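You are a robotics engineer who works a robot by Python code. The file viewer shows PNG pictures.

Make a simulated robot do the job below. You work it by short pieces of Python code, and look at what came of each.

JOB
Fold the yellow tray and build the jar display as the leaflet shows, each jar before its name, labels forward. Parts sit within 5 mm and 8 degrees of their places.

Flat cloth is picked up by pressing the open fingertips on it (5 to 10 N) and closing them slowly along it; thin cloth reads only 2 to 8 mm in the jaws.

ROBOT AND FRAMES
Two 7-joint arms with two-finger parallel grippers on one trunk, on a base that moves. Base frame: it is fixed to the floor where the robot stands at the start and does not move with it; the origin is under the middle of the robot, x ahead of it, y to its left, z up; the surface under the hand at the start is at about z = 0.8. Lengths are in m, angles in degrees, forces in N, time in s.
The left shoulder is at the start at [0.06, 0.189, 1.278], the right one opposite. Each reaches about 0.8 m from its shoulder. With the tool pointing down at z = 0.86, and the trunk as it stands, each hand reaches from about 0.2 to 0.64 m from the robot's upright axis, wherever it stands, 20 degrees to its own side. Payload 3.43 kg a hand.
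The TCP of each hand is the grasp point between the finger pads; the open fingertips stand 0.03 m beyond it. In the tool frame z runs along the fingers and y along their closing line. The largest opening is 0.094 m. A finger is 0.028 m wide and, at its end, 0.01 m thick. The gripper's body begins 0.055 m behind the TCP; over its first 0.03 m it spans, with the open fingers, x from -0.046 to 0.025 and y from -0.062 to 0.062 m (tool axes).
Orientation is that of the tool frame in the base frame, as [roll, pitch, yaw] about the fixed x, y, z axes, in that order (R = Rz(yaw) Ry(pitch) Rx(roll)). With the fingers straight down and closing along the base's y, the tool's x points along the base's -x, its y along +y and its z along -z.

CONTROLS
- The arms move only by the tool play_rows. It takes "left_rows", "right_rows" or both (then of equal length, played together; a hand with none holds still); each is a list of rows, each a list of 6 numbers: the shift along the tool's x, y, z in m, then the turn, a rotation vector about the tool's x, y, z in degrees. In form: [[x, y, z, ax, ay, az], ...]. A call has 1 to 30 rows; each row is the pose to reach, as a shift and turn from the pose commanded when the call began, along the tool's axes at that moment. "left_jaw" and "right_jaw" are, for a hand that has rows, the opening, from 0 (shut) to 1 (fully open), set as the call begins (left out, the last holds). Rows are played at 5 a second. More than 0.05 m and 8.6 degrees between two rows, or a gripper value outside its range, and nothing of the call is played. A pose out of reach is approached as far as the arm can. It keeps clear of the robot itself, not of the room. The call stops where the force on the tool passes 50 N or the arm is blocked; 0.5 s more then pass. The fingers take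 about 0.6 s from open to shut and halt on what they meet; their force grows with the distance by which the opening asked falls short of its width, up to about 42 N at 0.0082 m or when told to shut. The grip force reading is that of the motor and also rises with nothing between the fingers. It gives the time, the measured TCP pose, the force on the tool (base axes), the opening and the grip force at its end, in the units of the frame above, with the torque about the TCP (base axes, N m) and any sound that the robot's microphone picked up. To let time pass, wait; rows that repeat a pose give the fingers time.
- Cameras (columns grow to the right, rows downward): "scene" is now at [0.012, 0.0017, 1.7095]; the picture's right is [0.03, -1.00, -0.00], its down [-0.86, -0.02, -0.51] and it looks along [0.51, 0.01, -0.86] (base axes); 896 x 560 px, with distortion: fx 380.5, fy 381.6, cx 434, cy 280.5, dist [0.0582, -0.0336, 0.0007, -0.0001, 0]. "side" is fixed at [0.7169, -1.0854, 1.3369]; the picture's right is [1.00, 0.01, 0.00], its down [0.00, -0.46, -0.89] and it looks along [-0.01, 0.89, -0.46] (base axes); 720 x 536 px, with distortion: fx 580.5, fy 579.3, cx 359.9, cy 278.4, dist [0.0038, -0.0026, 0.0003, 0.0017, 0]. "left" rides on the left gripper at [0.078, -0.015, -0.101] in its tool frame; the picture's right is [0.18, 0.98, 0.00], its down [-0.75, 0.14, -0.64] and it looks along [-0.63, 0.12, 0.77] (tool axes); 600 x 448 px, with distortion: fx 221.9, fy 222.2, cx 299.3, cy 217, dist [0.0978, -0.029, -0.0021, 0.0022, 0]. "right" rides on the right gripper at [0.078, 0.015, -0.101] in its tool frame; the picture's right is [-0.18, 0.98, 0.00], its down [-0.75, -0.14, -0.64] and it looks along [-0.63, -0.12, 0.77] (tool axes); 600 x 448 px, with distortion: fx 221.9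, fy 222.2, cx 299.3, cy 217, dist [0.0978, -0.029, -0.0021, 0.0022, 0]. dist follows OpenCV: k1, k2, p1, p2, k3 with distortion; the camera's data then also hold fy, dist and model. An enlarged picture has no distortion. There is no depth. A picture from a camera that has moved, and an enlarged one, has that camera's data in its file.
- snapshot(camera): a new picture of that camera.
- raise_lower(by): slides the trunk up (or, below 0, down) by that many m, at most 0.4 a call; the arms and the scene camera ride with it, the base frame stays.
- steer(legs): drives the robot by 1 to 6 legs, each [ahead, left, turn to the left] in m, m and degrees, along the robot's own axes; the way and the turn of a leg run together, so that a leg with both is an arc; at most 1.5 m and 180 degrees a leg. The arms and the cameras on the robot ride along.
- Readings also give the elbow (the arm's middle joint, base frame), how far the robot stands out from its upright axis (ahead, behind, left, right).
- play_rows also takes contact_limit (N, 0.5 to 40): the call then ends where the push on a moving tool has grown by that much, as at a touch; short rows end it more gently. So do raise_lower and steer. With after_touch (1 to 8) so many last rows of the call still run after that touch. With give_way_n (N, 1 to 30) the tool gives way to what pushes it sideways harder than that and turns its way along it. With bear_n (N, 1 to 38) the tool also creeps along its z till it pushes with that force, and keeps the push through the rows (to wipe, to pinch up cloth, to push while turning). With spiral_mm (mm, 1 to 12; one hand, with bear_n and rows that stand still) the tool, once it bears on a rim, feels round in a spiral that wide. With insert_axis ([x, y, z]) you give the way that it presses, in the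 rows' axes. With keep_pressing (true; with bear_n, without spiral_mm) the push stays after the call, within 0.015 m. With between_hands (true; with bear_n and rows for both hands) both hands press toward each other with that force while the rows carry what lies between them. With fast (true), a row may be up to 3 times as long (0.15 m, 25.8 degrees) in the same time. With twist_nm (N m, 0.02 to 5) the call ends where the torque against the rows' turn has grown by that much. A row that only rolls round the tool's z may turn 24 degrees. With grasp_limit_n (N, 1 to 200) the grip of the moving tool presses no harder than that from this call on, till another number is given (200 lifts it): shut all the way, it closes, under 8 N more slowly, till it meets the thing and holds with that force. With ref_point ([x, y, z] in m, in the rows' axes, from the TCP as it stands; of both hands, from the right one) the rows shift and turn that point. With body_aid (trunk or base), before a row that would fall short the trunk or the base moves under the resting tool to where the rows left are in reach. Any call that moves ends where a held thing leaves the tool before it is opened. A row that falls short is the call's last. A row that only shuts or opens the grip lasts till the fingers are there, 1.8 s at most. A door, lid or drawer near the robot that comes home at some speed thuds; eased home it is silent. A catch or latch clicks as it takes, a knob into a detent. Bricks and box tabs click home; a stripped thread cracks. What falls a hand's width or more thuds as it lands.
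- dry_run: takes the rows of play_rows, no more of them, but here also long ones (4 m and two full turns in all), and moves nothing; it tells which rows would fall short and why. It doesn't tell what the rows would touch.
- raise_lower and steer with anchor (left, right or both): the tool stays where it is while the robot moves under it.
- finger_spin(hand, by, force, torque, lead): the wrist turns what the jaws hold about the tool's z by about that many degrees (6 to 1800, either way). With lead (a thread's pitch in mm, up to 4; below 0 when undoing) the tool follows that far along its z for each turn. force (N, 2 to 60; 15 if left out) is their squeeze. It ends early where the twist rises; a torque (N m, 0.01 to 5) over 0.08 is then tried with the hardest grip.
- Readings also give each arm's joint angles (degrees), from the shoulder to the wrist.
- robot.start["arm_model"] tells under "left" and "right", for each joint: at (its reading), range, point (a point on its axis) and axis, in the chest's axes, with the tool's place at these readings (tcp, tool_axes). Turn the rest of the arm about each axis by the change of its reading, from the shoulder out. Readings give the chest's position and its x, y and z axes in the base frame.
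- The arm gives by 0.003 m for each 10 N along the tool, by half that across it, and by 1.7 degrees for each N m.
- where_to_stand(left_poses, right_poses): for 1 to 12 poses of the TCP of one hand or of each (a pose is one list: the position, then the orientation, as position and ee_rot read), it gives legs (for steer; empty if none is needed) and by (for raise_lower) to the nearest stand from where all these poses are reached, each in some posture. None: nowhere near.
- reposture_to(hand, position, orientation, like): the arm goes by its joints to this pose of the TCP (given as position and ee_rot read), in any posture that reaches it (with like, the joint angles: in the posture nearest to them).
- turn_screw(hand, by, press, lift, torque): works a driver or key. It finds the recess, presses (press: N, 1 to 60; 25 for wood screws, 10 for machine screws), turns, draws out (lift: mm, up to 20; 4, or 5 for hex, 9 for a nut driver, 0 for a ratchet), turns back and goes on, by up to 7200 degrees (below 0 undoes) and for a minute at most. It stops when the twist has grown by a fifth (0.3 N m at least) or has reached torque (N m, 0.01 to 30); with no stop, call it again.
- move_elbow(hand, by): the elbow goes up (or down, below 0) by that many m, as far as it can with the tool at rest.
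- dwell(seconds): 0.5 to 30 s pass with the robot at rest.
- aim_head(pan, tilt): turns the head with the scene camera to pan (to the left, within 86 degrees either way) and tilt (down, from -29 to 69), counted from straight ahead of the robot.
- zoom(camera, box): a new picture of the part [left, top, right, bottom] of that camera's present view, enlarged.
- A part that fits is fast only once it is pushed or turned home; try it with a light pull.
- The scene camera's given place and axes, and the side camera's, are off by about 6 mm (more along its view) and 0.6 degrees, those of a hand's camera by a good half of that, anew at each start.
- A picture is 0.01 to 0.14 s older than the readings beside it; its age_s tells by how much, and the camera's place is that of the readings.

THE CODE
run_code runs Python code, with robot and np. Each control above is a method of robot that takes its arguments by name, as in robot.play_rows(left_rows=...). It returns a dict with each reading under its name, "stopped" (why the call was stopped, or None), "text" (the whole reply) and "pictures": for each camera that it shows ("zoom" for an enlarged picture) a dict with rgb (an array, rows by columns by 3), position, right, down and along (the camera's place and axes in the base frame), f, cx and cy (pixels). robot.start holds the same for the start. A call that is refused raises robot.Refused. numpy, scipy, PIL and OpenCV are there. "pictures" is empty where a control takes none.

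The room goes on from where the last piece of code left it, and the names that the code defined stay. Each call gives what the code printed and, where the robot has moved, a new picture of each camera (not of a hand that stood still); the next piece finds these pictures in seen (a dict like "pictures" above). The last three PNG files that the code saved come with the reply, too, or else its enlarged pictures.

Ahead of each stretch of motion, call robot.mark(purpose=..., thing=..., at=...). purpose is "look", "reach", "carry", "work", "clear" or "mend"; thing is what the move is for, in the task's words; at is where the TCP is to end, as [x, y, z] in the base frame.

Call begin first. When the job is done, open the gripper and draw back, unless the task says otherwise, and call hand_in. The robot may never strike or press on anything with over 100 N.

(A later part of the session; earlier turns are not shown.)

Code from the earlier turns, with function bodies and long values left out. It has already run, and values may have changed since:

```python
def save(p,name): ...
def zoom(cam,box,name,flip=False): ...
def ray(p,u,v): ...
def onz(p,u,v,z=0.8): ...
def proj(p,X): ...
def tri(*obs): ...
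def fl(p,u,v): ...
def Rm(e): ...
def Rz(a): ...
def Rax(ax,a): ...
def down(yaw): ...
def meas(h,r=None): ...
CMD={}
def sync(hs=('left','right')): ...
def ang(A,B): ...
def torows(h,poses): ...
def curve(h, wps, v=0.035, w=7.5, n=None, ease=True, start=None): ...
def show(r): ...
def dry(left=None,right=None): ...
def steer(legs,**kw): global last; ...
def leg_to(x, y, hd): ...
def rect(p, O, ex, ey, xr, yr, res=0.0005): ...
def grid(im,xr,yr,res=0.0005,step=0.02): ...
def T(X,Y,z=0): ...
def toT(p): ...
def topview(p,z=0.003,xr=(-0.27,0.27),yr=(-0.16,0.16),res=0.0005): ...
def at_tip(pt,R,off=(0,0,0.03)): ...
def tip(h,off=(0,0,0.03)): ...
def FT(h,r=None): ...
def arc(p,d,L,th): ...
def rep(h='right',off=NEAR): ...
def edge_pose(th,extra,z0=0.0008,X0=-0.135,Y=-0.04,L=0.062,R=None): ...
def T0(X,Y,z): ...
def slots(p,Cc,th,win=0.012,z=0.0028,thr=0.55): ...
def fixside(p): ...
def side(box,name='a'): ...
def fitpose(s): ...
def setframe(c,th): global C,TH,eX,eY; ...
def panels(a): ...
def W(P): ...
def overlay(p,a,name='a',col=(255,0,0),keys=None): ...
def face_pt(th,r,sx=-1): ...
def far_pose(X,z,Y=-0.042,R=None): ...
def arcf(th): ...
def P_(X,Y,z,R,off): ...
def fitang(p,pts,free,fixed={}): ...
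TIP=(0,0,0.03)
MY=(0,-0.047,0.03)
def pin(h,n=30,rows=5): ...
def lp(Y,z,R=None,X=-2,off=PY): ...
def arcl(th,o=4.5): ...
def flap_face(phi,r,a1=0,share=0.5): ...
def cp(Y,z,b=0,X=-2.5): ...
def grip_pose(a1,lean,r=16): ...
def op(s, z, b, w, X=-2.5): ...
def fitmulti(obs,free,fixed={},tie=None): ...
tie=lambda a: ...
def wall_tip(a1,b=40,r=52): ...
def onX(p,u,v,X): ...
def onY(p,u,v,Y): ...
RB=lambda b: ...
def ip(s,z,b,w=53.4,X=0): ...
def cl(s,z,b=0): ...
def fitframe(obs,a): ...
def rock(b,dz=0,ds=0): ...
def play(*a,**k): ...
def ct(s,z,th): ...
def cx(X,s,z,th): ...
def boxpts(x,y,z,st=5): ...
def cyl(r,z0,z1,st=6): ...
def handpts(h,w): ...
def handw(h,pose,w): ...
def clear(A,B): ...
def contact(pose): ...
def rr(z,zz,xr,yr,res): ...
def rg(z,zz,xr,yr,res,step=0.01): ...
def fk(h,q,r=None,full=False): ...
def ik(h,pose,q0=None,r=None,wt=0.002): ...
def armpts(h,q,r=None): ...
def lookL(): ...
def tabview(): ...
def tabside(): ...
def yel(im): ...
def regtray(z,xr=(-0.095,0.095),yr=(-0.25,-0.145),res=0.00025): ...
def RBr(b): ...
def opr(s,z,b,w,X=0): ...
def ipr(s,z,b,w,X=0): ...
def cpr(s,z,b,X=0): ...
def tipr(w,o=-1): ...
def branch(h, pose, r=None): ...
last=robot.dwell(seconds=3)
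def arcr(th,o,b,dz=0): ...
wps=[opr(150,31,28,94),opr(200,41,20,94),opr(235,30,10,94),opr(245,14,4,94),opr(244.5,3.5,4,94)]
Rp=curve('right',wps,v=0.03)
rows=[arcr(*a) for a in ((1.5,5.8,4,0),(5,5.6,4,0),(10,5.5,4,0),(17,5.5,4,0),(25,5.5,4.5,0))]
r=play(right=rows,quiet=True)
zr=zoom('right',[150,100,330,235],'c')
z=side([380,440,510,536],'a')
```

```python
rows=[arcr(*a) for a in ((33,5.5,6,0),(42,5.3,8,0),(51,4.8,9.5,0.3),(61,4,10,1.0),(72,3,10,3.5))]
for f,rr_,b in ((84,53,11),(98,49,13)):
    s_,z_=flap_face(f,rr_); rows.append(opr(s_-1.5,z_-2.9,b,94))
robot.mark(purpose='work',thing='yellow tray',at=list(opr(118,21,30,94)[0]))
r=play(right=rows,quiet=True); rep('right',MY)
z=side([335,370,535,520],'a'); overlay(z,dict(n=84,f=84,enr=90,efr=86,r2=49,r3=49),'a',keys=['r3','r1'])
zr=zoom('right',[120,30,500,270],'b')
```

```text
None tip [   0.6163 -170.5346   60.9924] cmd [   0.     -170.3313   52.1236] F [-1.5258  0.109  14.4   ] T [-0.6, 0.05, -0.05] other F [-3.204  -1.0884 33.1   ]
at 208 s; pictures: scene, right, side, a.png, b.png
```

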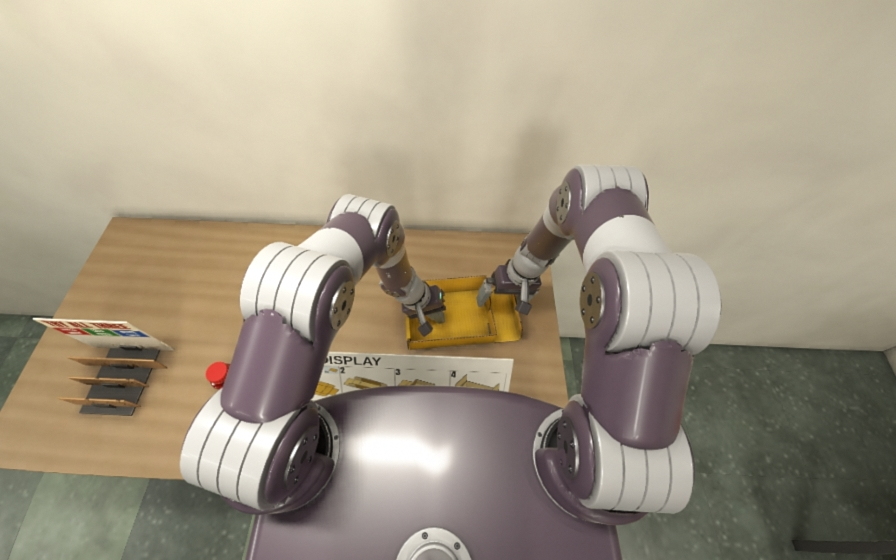

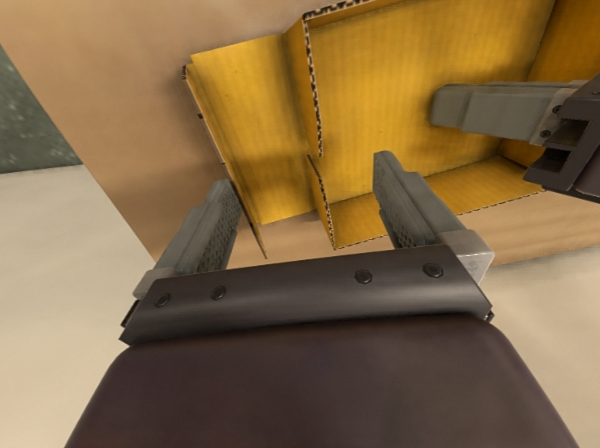

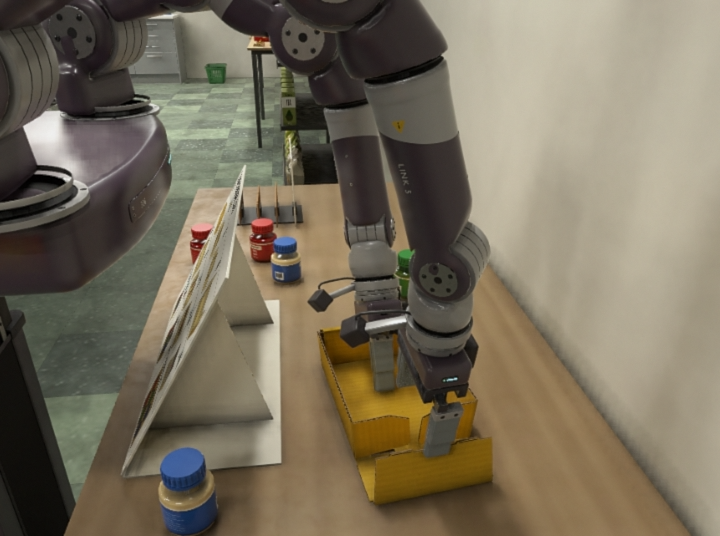

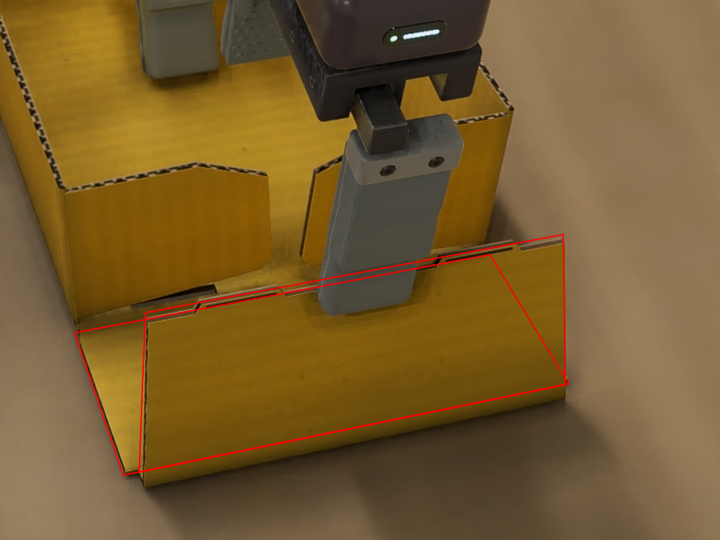

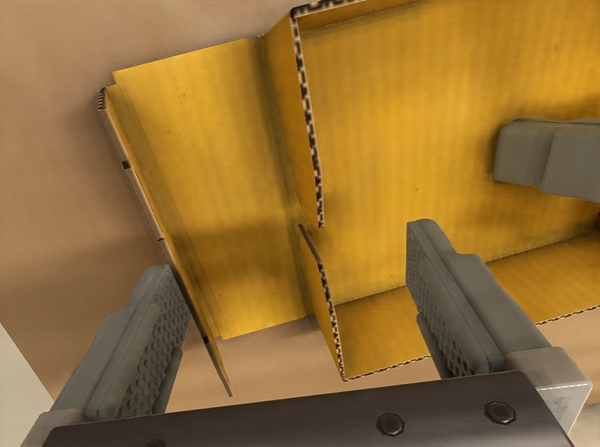

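```python
def ff(phi,r,t2,a1=0):
    t1=np.radians(a1); u=np.radians(a1+t2); t=np.radians(a1+phi)
    return (109.3+62.7*np.cos(t1)+6.9*np.cos(u)+r*np.cos(t)+1.4*np.sin(t), 1.4+62.7*np.sin(t1)+6.9*np.sin(u)+r*np.sin(t)-1.4*np.cos(t))
rows=[opr(s_,z_,b,94) for s_,z_,b in ((182,57,15),(200,57,20),(217,51,26),(231,42,32),(229,29,37),(217,26,38))]
dry(right=rows)
robot.mark(purpose='mend',thing='yellow tray',at=list(rows[-1][0]))
r=play(right=rows,quiet=True); rep('right',MY); print(r['right_joint angles'])
z=side([335,370,535,520],'a'); overlay(z,dict(n=84,f=84,enr=90,efr=86,r2=0,r3=45),'a',keys=['r3','r1'])
zr=zoom('right',[120,30,500,270],'b'); overlay(zr,dict(r2=0,r3=45),'b',keys=['r3','r1'])
```

```text
every row is in reach
None tip [   0.2886 -219.6704   28.0562] cmd [   0. -217.   26.] F [ 0.6385 -0.6945  0.2   ] T [0.0, -0.01, 0.01] other F [-3.8397  0.7462 33.7   ]
[22.0, 64.4, 40.3, 51.3, 42.6, 53.0, -63.5]
at 210 s; pictures: scene, right, side, a.png, b.png
```

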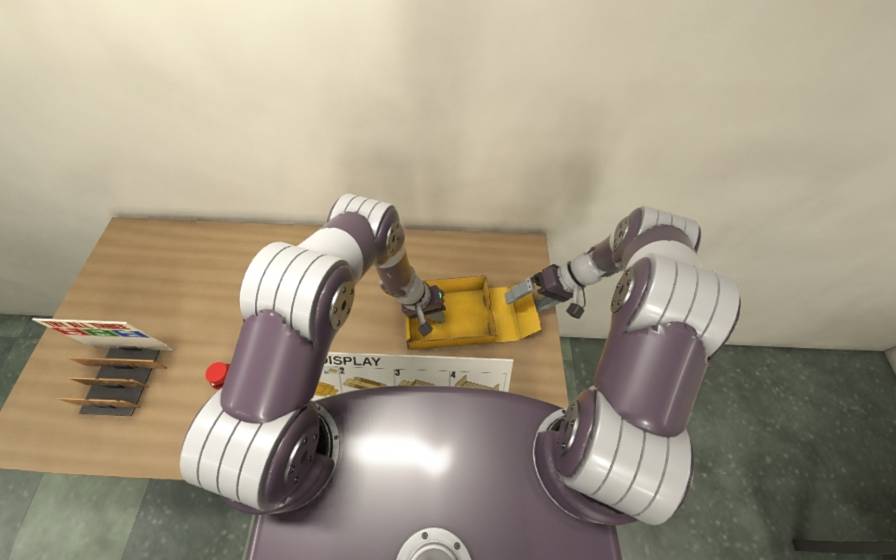

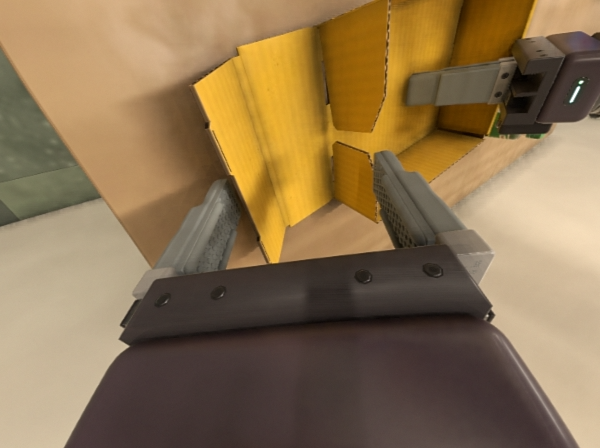

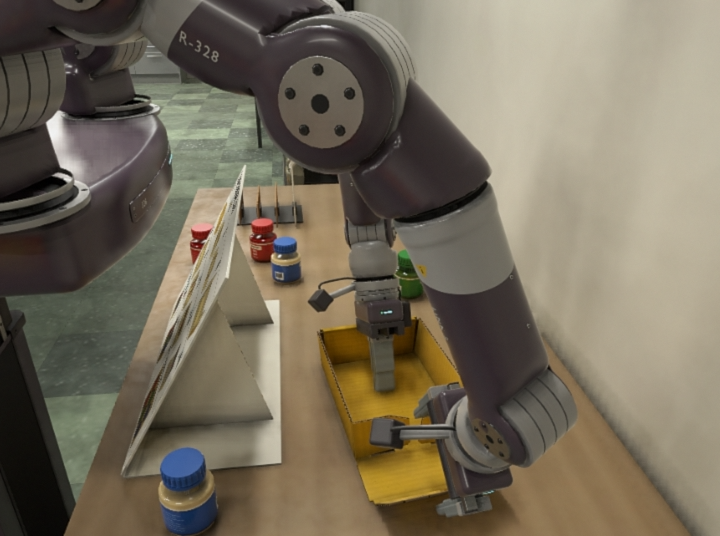

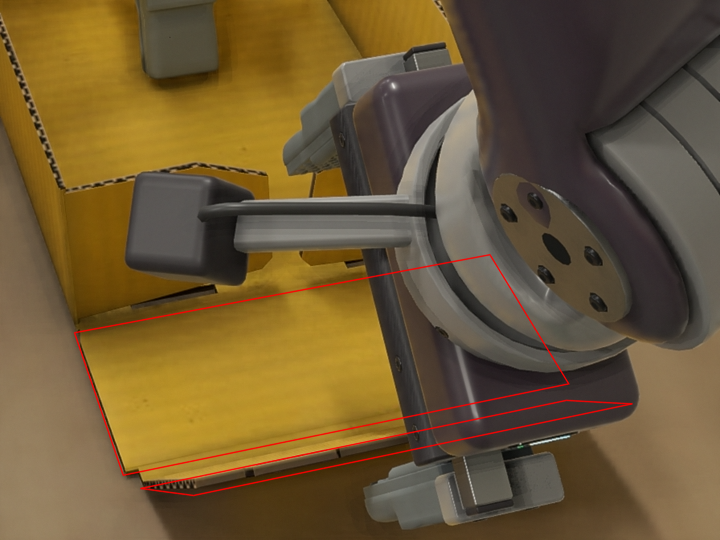

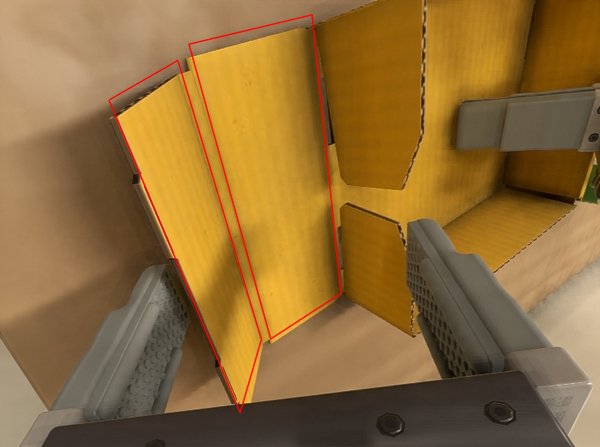

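```python
rows=[opr(207,32,38,94)]
for f,rr_,b,dz in ((64,43,37,0),(79,42,34,0),(95,41,31,0),(111,40.5,28,0),(126,41,26,0),(140,43,25,0),(152,47,26,0),(161,51,28,0.6),(167,53.5,29,1.0),(169,54,29,1.0)):
    t2=(f-52)/2 if f<152 else f-102
    s_,z_=ff(f,rr_,t2); rows.append(opr(s_-1.0,z_-1.5+dz,b,94))
print([tuple(np.round(toT(p+R@np.array(MY))[1:]*1000,1).tolist()) for p,R in rows])
robot.mark(purpose='work',thing='yellow tray',at=list(rows[-1][0]))
r=play(right=rows,quiet=True); rep('right',MY)
z=side([335,370,535,520],'a'); overlay(z,dict(n=84,f=84,enr=90,efr=86,r2=66,r3=102),'a',keys=['r3','r1'])
zr=zoom('right',[60,0,440,270],'b'); overlay(zr,dict(r2=66,r3=102),'b',keys=['r3','r1'])
```

```text
[(-207.0, 32.0), (-198.0, 38.7), (-187.1, 42.5), (-175.2, 43.4), (-163.8, 41.6), (-153.5, 38.0), (-143.9, 33.4), (-134.6, 28.5), (-126.8, 24.3), (-122.1, 20.6), (-121.0, 18.9)]
None tip [   0.6601 -123.6408   21.4091] cmd [  -0.     -120.9553   18.9294] F [ 1.5202 -2.3894  1.    ] T [-0.14, -0.05, 0.04] other F [-4.6347  2.0024 34.8   ]
at 212 s; pictures: scene, right, side, a.png, b.png
```

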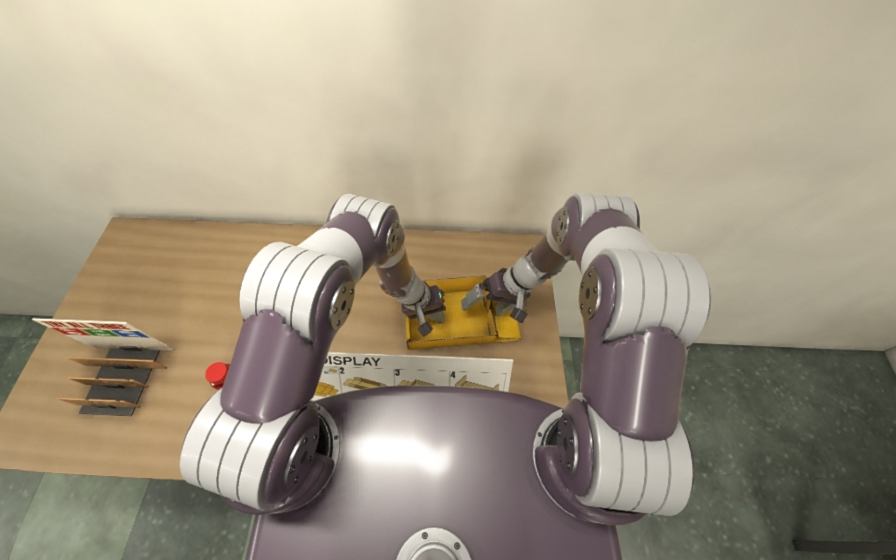

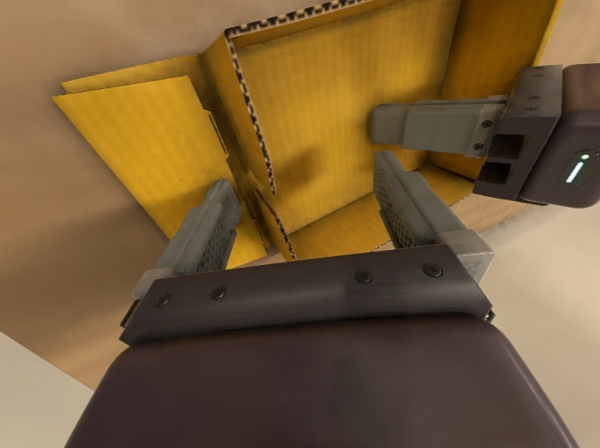

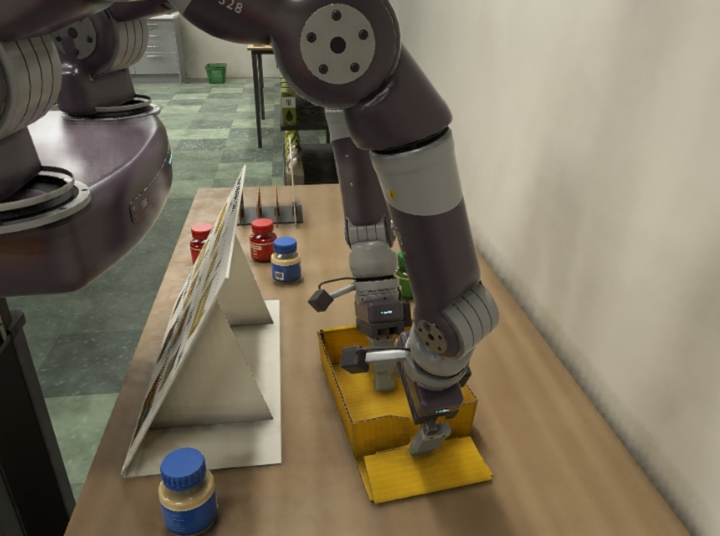

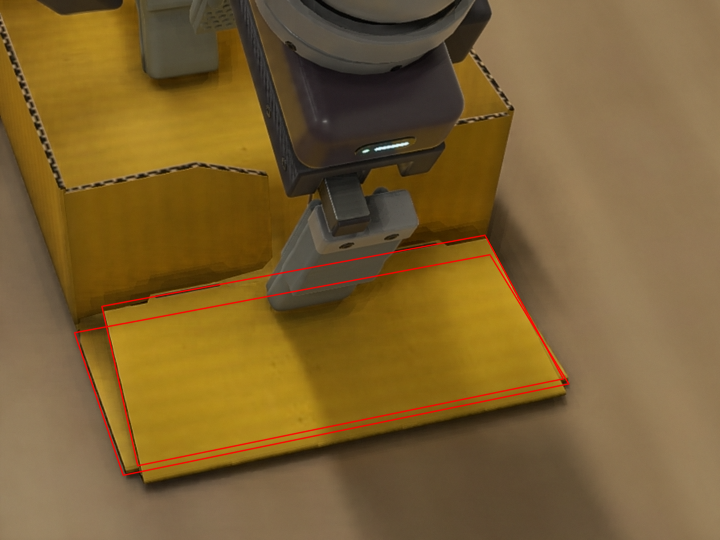

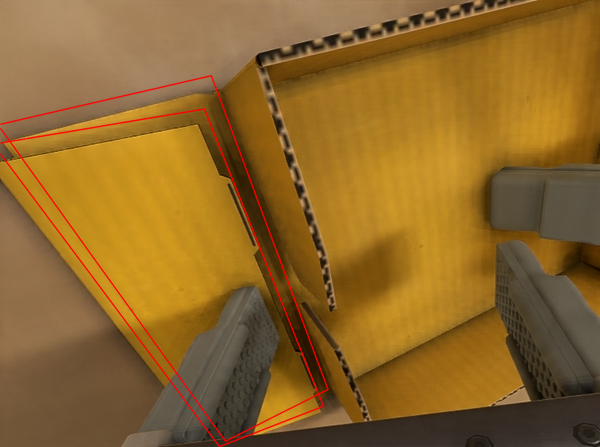

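```python
wps=[opr(142,37,26,94),opr(172,47,22,94),opr(202,48,16,94),opr(222,42,11,94),cpr(183,37,7)]
Rp=curve('right',wps,v=0.026)
print([tuple(np.round(toT(p+R@np.array((0,0.057,0.03)))[1:]*1000).tolist()) for p,R in Rp])
robot.mark(purpose='reach',thing='yellow tray',at=list(Rp[-1][0]))
r=play(right=Rp,quiet=True); rep('right',TIP)
z=side([335,370,535,520],'a'); overlay(z,dict(n=84,f=84,enr=90,efr=86,r2=5,r3=75),'a',keys=['r3','r1'])
zr=zoom('right',[120,0,500,270],'b'); overlay(zr,dict(r2=5,r3=75),'b',keys=['r3','r1'])
```

```text
[(-39.0, 78.0), (-60.0, 85.0), (-84.0, 84.0), (-108.0, 73.0), (-123.0, 55.0), (-126.0, 44.0)]
None tip [  -0.3654 -184.8225   38.9247] cmd [  -0. -183.   37.] F [ 0.3158  0.0168 -0.6   ] T [0.01, 0.02, -0.01] other F [-4.5146  0.9321 35.3   ]
at 214 s; pictures: scene, right, side, a.png, b.png
```

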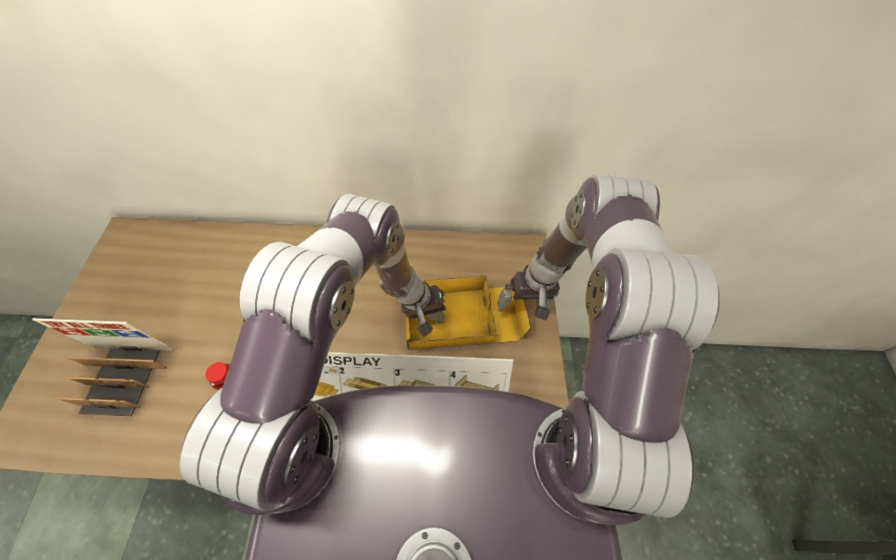

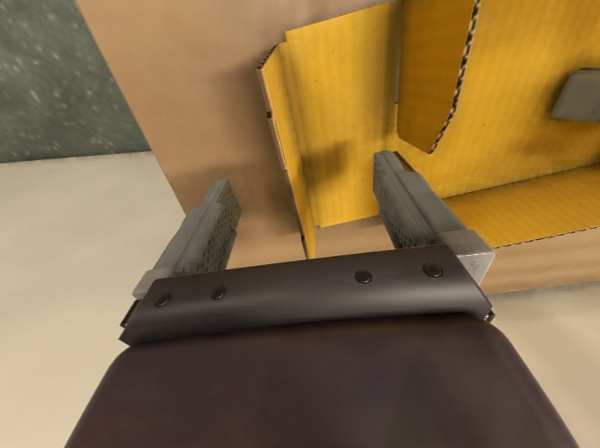

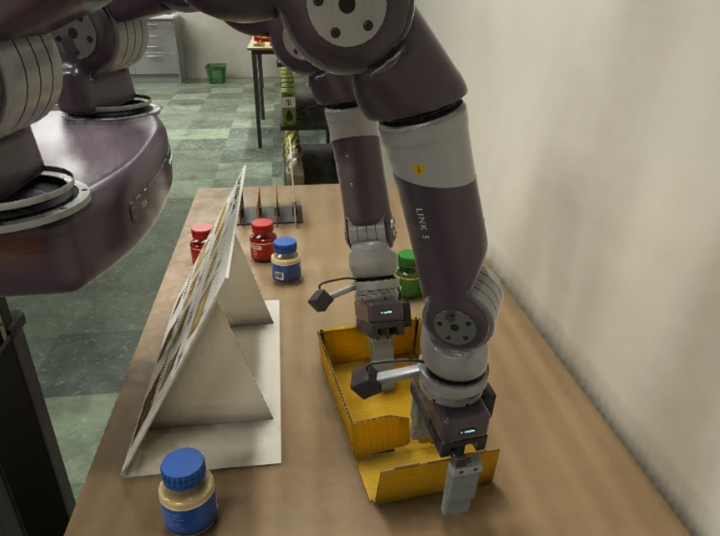

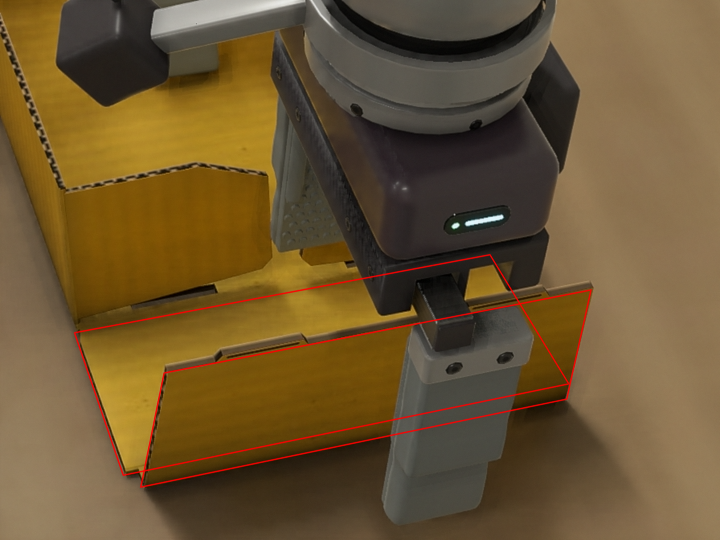

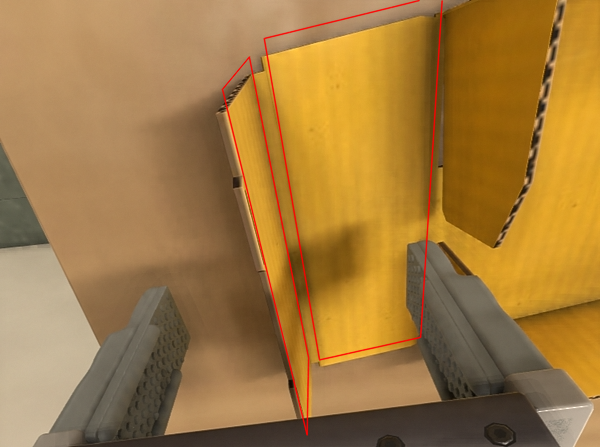

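```python
p0=CMD['right']
robot.mark(purpose='work',thing='yellow tray',at=list(p0[0]))
r=play(right=[p0]*2,right_jaw=0.0,grasp_limit_n=15,quiet=True); rep('right',TIP); print(r['right_opening'],r['right_finger_force'])
def gp(a1,b,r=37.5):
    t=np.radians(a1); bb=np.radians(b)
    return cpr(109.3+69.6*np.cos(t)+r*np.sin(bb)-0.5,1.4+69.6*np.sin(t)+r*np.cos(bb)-1.0,b)
rows=[gp(a,b) for a,b in ((5,6),(14,4),(26,0),(39,-4),(52,-9),(64,-13),(75,-17),(83,-20),(87,-21))]
ql=np.array(last['left_joint angles']); qr,e=ik('right',rows[-1]); print(clear(handw('left',meas('left'),0),handw('right',rows[-1],3)),clear(armpts('left',ql),armpts('right',qr)),e)
dry(right=rows)
assert r['right_opening']<0.009
robot.mark(purpose='work',thing='yellow tray',at=list(rows[-1][0]))
r=play(right=rows+[rows[-1]]*2,quiet=True); rep('right',TIP); print(r['right_opening'],r['right_finger_force'],r['right_joint angles'])
z=side([335,350,535,500],'a'); overlay(z,dict(n=84,f=84,r1=86,r2=0,r3=25),'a',keys=['r3','r1'])
zl=zoom('left',[0,0,240,270],'c')
```

```text
None tip [  -0.858  -185.3277   39.1118] cmd [  -0. -183.   37.] F [ 0.0824 -0.002   0.04  ] T [-0.13, -0.01, 0.2] other F [-4.3086  0.5123 34.5   ]
0.0018 41.4
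40.02564165401431 135.54740689494633 0.00038286442611105926
every row is in reach
None tip [   0.3549 -101.1648  106.8876] cmd [  0.     -99.0038 104.9139] F [-1.1285 -2.3653  2.41  ] T [-0.32, 0.23, -0.04] other F [-3.618  -0.0305 33.82  ]
0.0021 16.6 [-22.3, 41.8, 47.6, 69.9, -39.9, 33.4, 51.8]
at 222 s; pictures: scene, right, side, a.png, c.png
```

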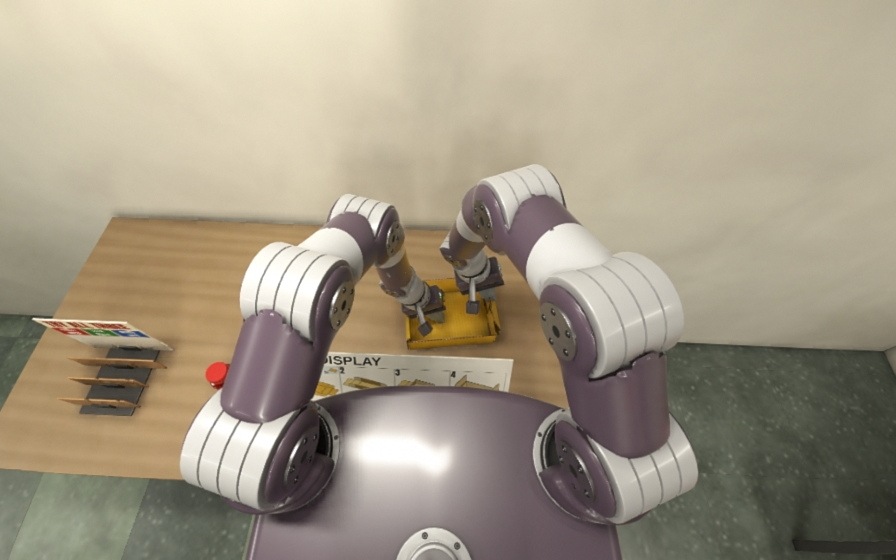

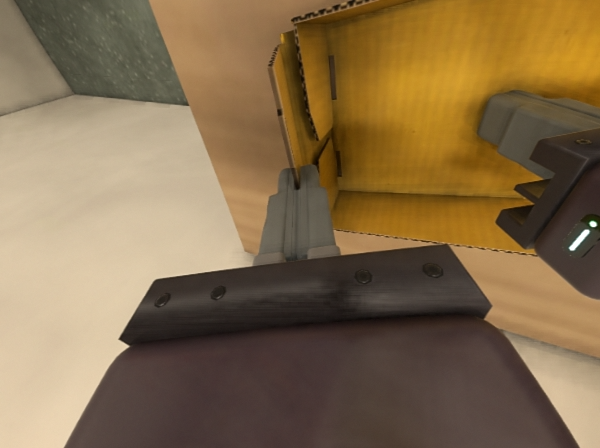

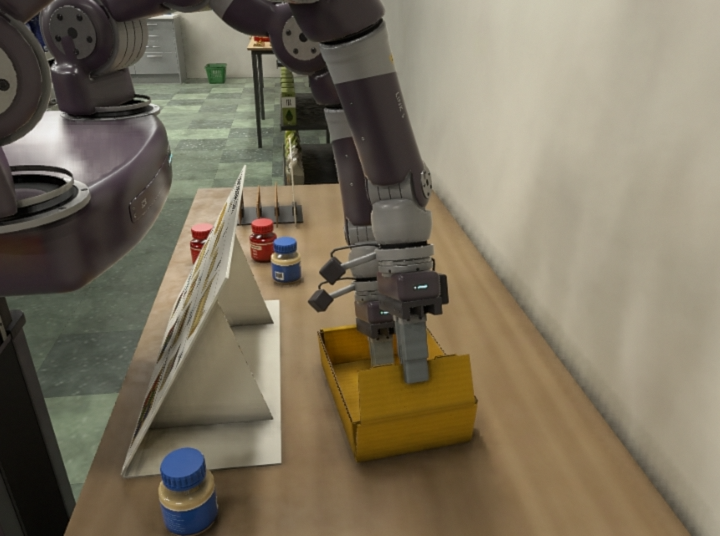

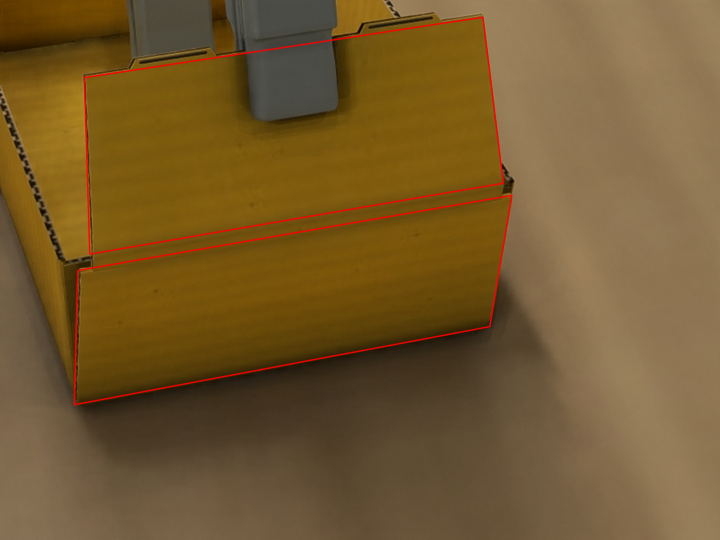

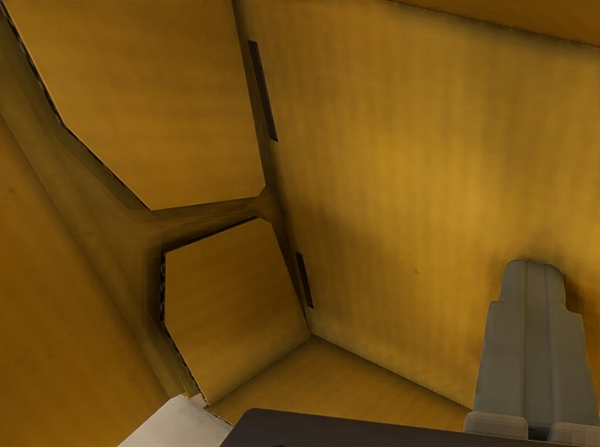

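```python
def wt(a1,b,r=54):
    t=np.radians(a1); bb=np.radians(b)
    if a1>=90-b: return (109.3+r*np.cos(t)+1.4*np.sin(t),1.4+r*np.sin(t)-1.4*np.cos(t))
    c=(109.3+69.6*np.cos(t)+1.4*np.sin(t),1.4+69.6*np.sin(t)-1.4*np.cos(t)); return (c[0]-(69.6-r)*np.sin(bb),c[1]-(69.6-r)*np.cos(bb))
w=78
c0=CMD['right']
rows=[(c0[0]+[0,0,0.001],c0[1])]+[opr(s_,z_,b,w) for s_,z_,b in ((148,119,-15),(164,110,-7.5),(175,96,0.5),(181,79,8.5),(182,62,16.5),(180,47,24.5),(174,34,32.5),(165,26,39))]
dry(right=rows+[opr(*wt(a,44),44,w) for a in (45,60,75,88)])
robot.mark(purpose='reach',thing='yellow tray',at=list(rows[-1][0]))
r=play(right=rows,right_jaw=w/94,grasp_limit_n=200,quiet=True); print(r['stopped'],tipr(w),FT('right'),r['right_joint angles'],r['right_opening'])
zr=zoom('right',[120,0,500,270],'b'); overlay(zr,dict(r1=38,r2=0,r3=70),'b',keys=['r3','r1'])
z=side([335,350,535,500],'a'); overlay(z,dict(n=84,f=84,r1=38,r2=0,r3=70),'a',keys=['r3','r1'])
```

```text
every row is in reach
None [  0.5 167.1  27.8] [-0.3856  0.1062 -0.1   ] [16.7, 64.0, 38.6, 58.6, 50.1, 48.6, -67.2] 0.0784
at 225 s; pictures: scene, right, side, b.png, a.png
```

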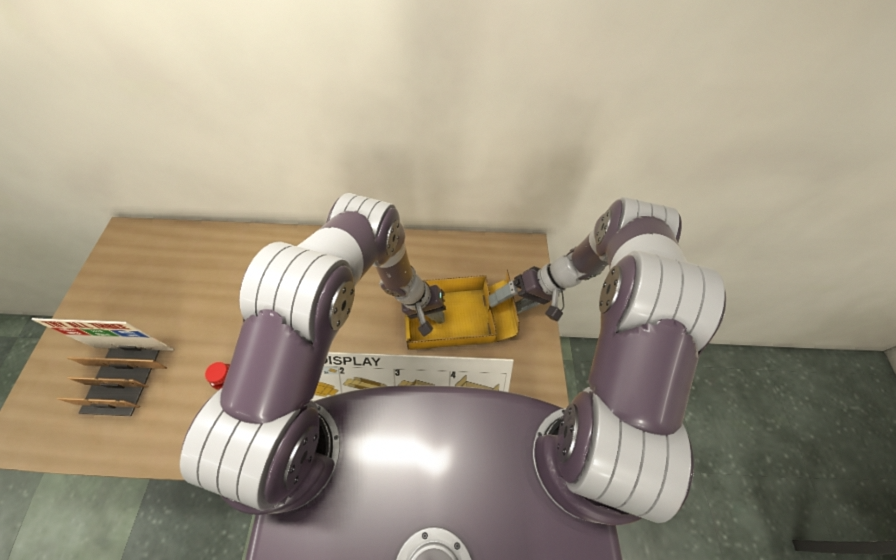

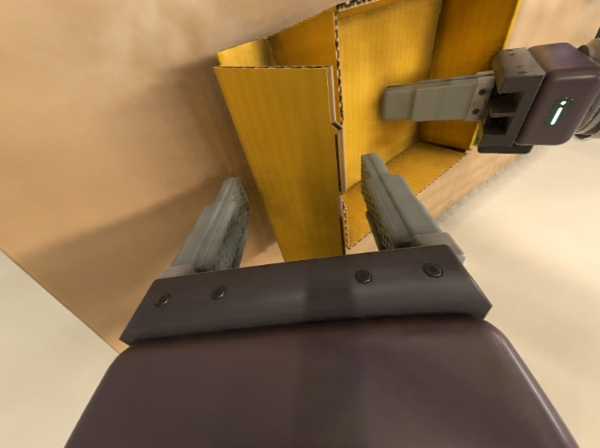

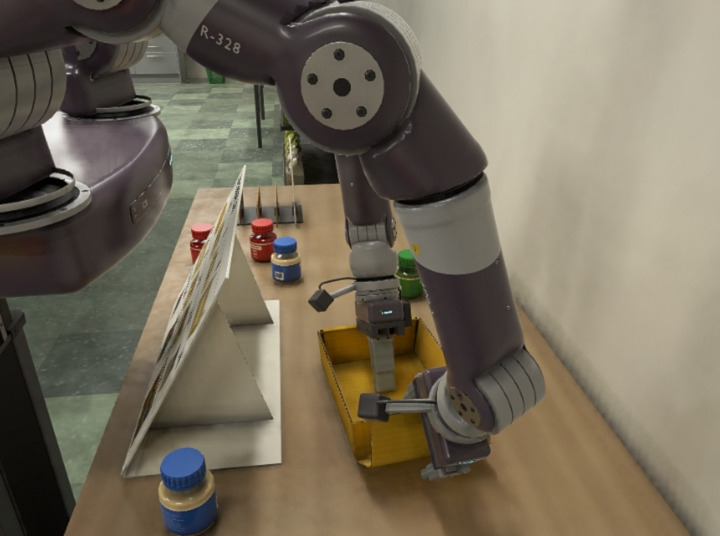

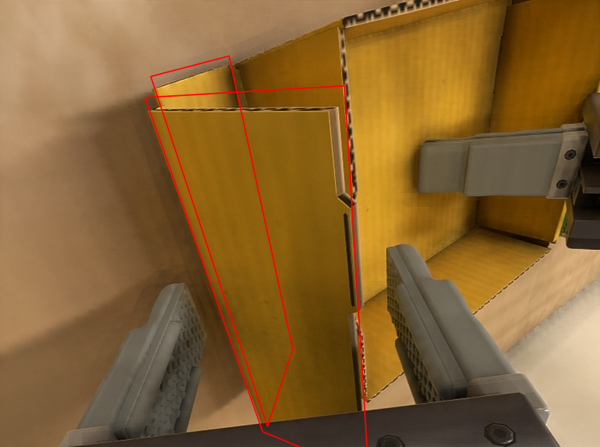

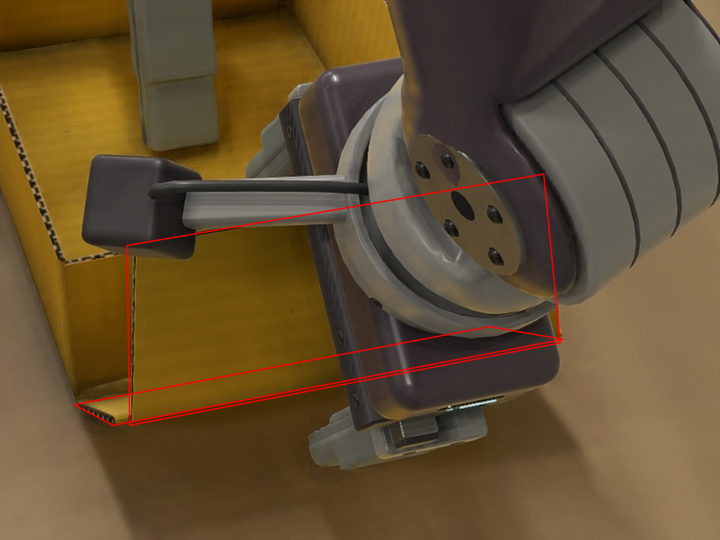

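```python
rows=[opr(wt(a,b)[0]-2,wt(a,b)[1]-1.5,b,w) for a,b in ((37,42),(48,44),(60,45),(72,46),(82,46),(88,46))]
dry(right=rows)
robot.mark(purpose='work',thing='yellow tray',at=list(rows[-1][0]))
r=play(right=rows,quiet=True); print(r['stopped'],tipr(w),tipr(w,1),FT('right'),r['right_joint angles'],r['right_opening'])
zr=zoom('right',[120,0,500,270],'b'); overlay(zr,dict(r1=88,r2=0,r3=68),'b',keys=['r3','r1'])
z=side([335,350,535,500],'a'); overlay(z,dict(n=84,f=84,r1=88,r2=0,r3=68),'a',keys=['r3','r1'])
zl=zoom('left',[0,0,240,270],'c')
```

```text
every row is in reach
None [  0.5 114.3  55.8] [ -0.1  59.8 111.7] [-0.1887 -1.815  -0.3   ] [12.9, 59.9, 41.0, 61.6, 57.4, 53.4, -69.7] 0.0787
at 226 s; pictures: scene, right, side, b.png, a.png, c.png
```

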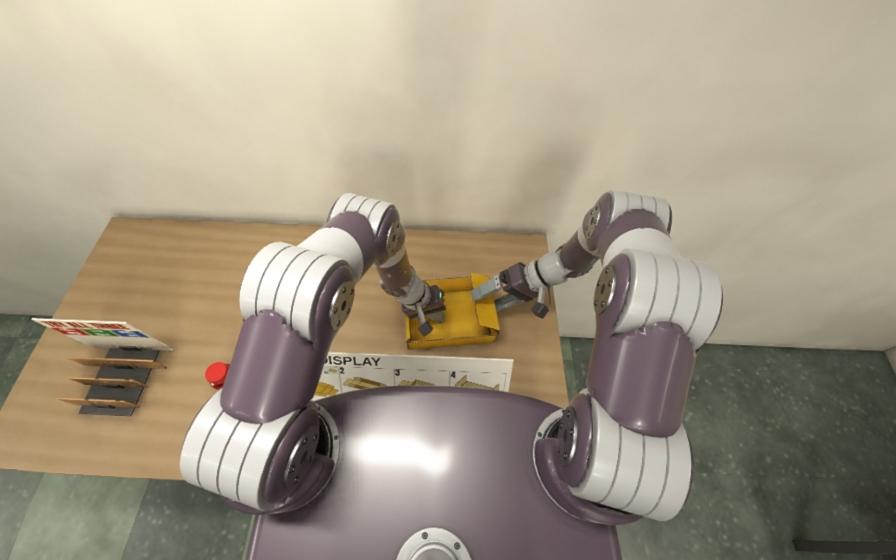

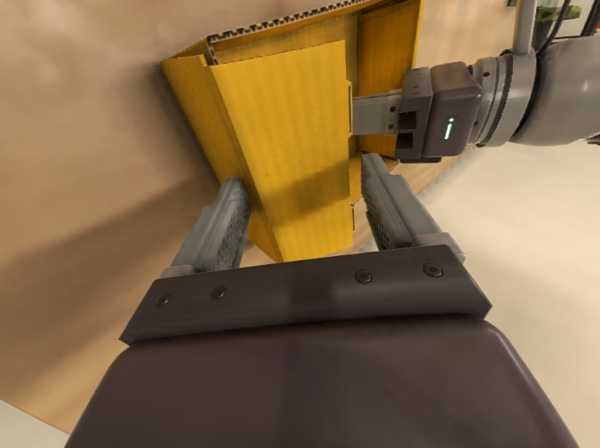

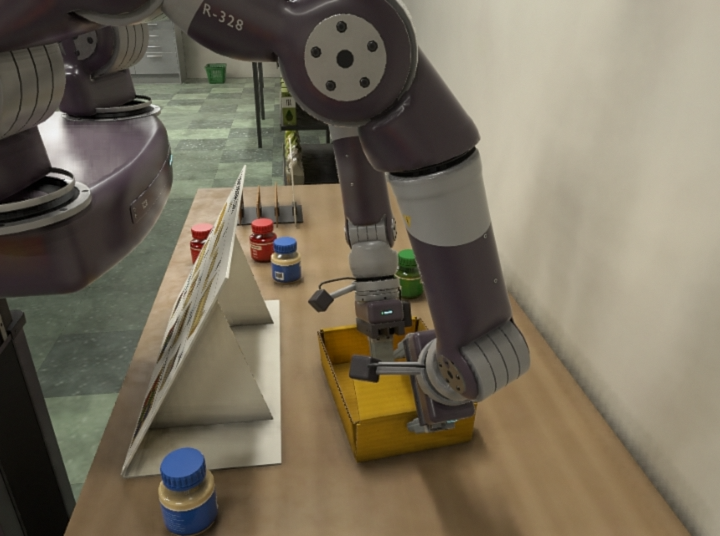

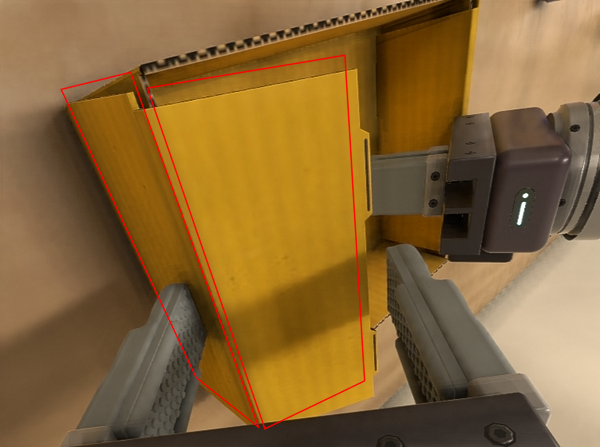

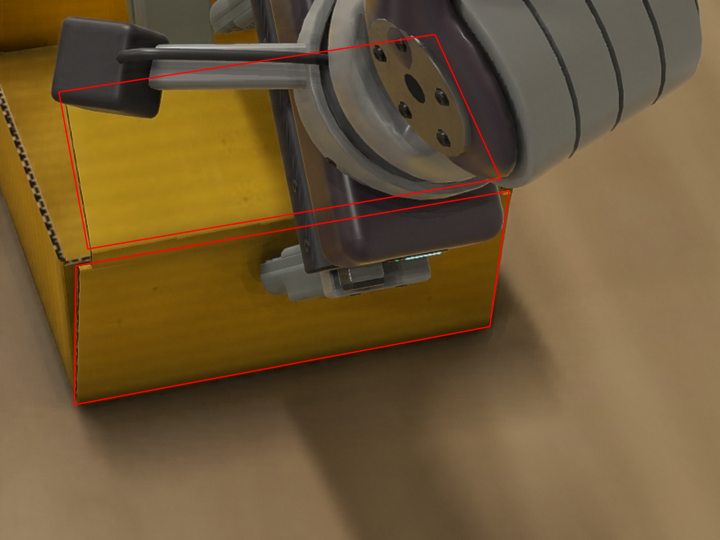

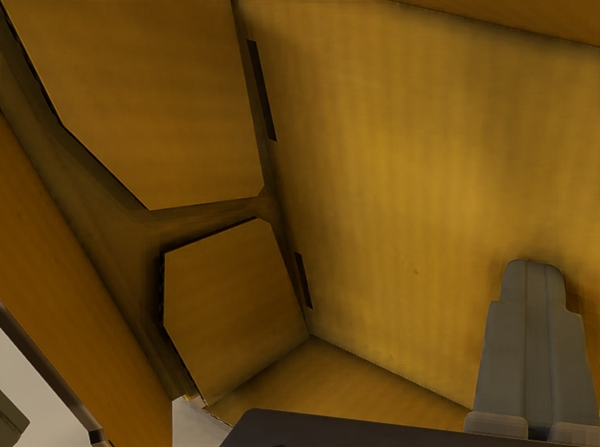

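```python
robot.mark(purpose='work',thing='yellow tray',at=list(opr(110,54,46,22)[0]))
r=play(right=[opr(110.3,53.8,46,50)],right_jaw=50/94,quiet=True); print(r['stopped'],tipr(50),tipr(50,1),FT('right'),r['right_opening'],r['right_finger_force'],r['t'])
assert r['stopped'] is None and r['right_opening']<0.054
r=play(right=[opr(110.3,53.8,46,22)],right_jaw=22/94,quiet=True); print(r['stopped'],tipr(22),tipr(22,1),FT('right'),r['right_opening'],r['right_finger_force'],r['t'],FT('left'))
zr=zoom('right',[160,0,460,270],'b')
z=side([335,350,535,500],'a'); overlay(z,dict(n=84,f=84,r1=89,r2=8,r3=85),'a',keys=['r3','r1'])
zl=zoom('left',[0,0,240,270],'c')
```

```text
None [  1.6 112.4  56. ] [ 1.2 77.4 91.8] [ 0.4401 -2.9217  0.6   ] 0.0496 0.9 227.2
None [ -1.3 112.1  55.3] [-1.5 96.8 71.1] [ 1.2436 -0.7573  1.4   ] 0.0218 0.7 228.0 [-3.236   3.6917 32.7   ]
at 228 s; pictures: scene, right, side, b.png, a.png, c.png
```

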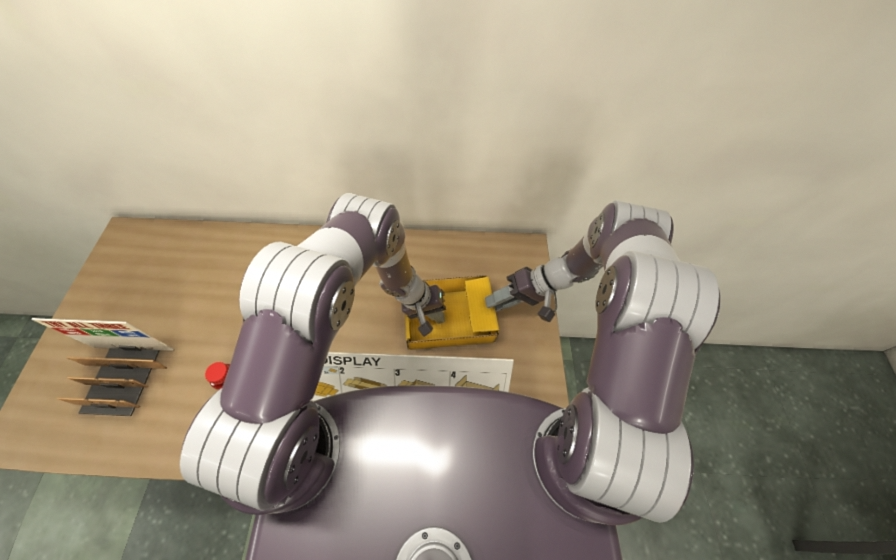

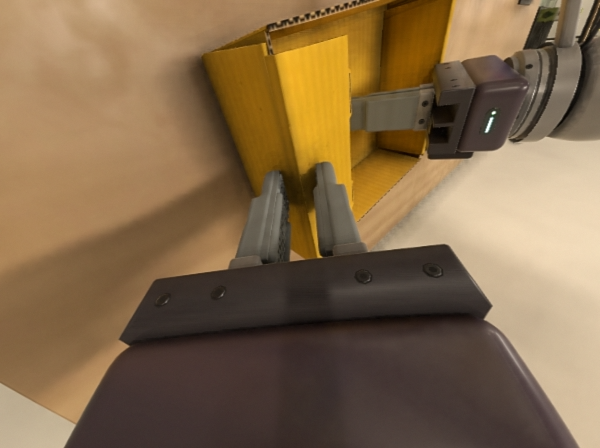

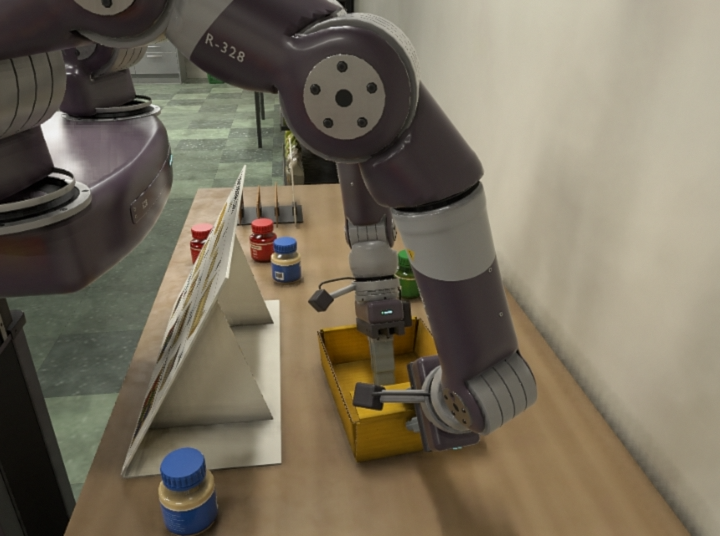

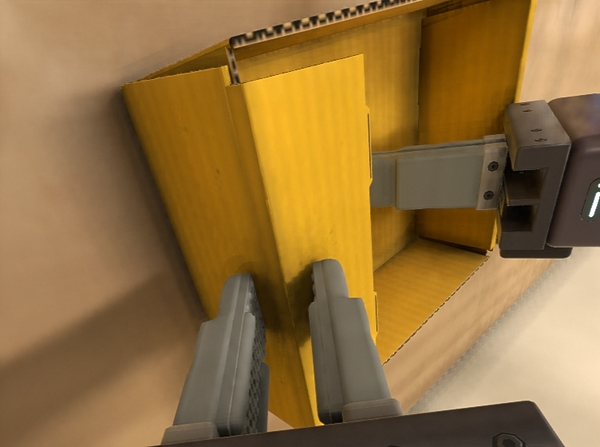

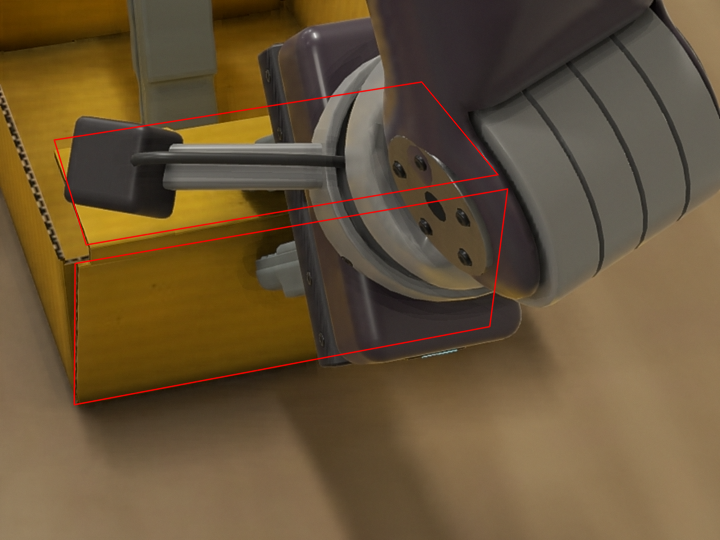

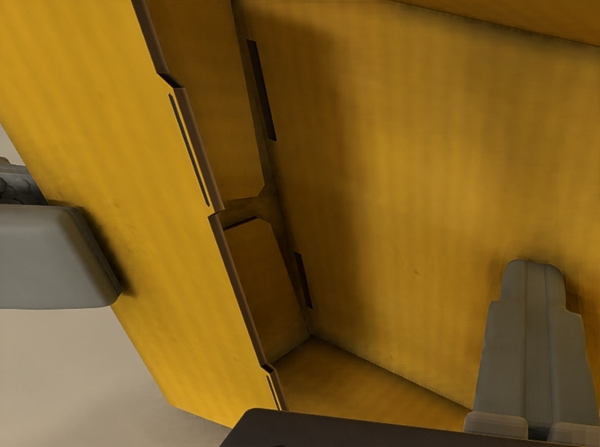

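```python
rows=[opr(s_,z_,b,22) for s_,z_,b in ((110.6,53.5,39),(110.9,52.5,31),(111,51,23),(111,49,16))]
robot.mark(purpose='work',thing='yellow tray',at=list(opr(111,40,0,22)[0]))
r=play(right=rows,quiet=True); print(r['stopped'],tipr(22),tipr(22,1),FT('right'),r['right_opening'],r['right_finger_force'],r['t'],FT('left'))
zr=zoom('right',[200,0,400,200],'b')
z=side([335,370,495,490],'a'); overlay(z,dict(n=84,f=84,r1=89,r2=25,r3=110),'a',keys=['r3','r1'])
zl=zoom('left',[0,0,240,270],'c')
```

```text
None [ -1.  113.1  51.4] [-1.1 91.9 57.4] [-1.9212 -0.197   1.8   ] 0.0221 1.7 229.4 [-2.7637  3.1467 32.1   ]
at 229 s; pictures: scene, right, side, b.png, a.png, c.png
```

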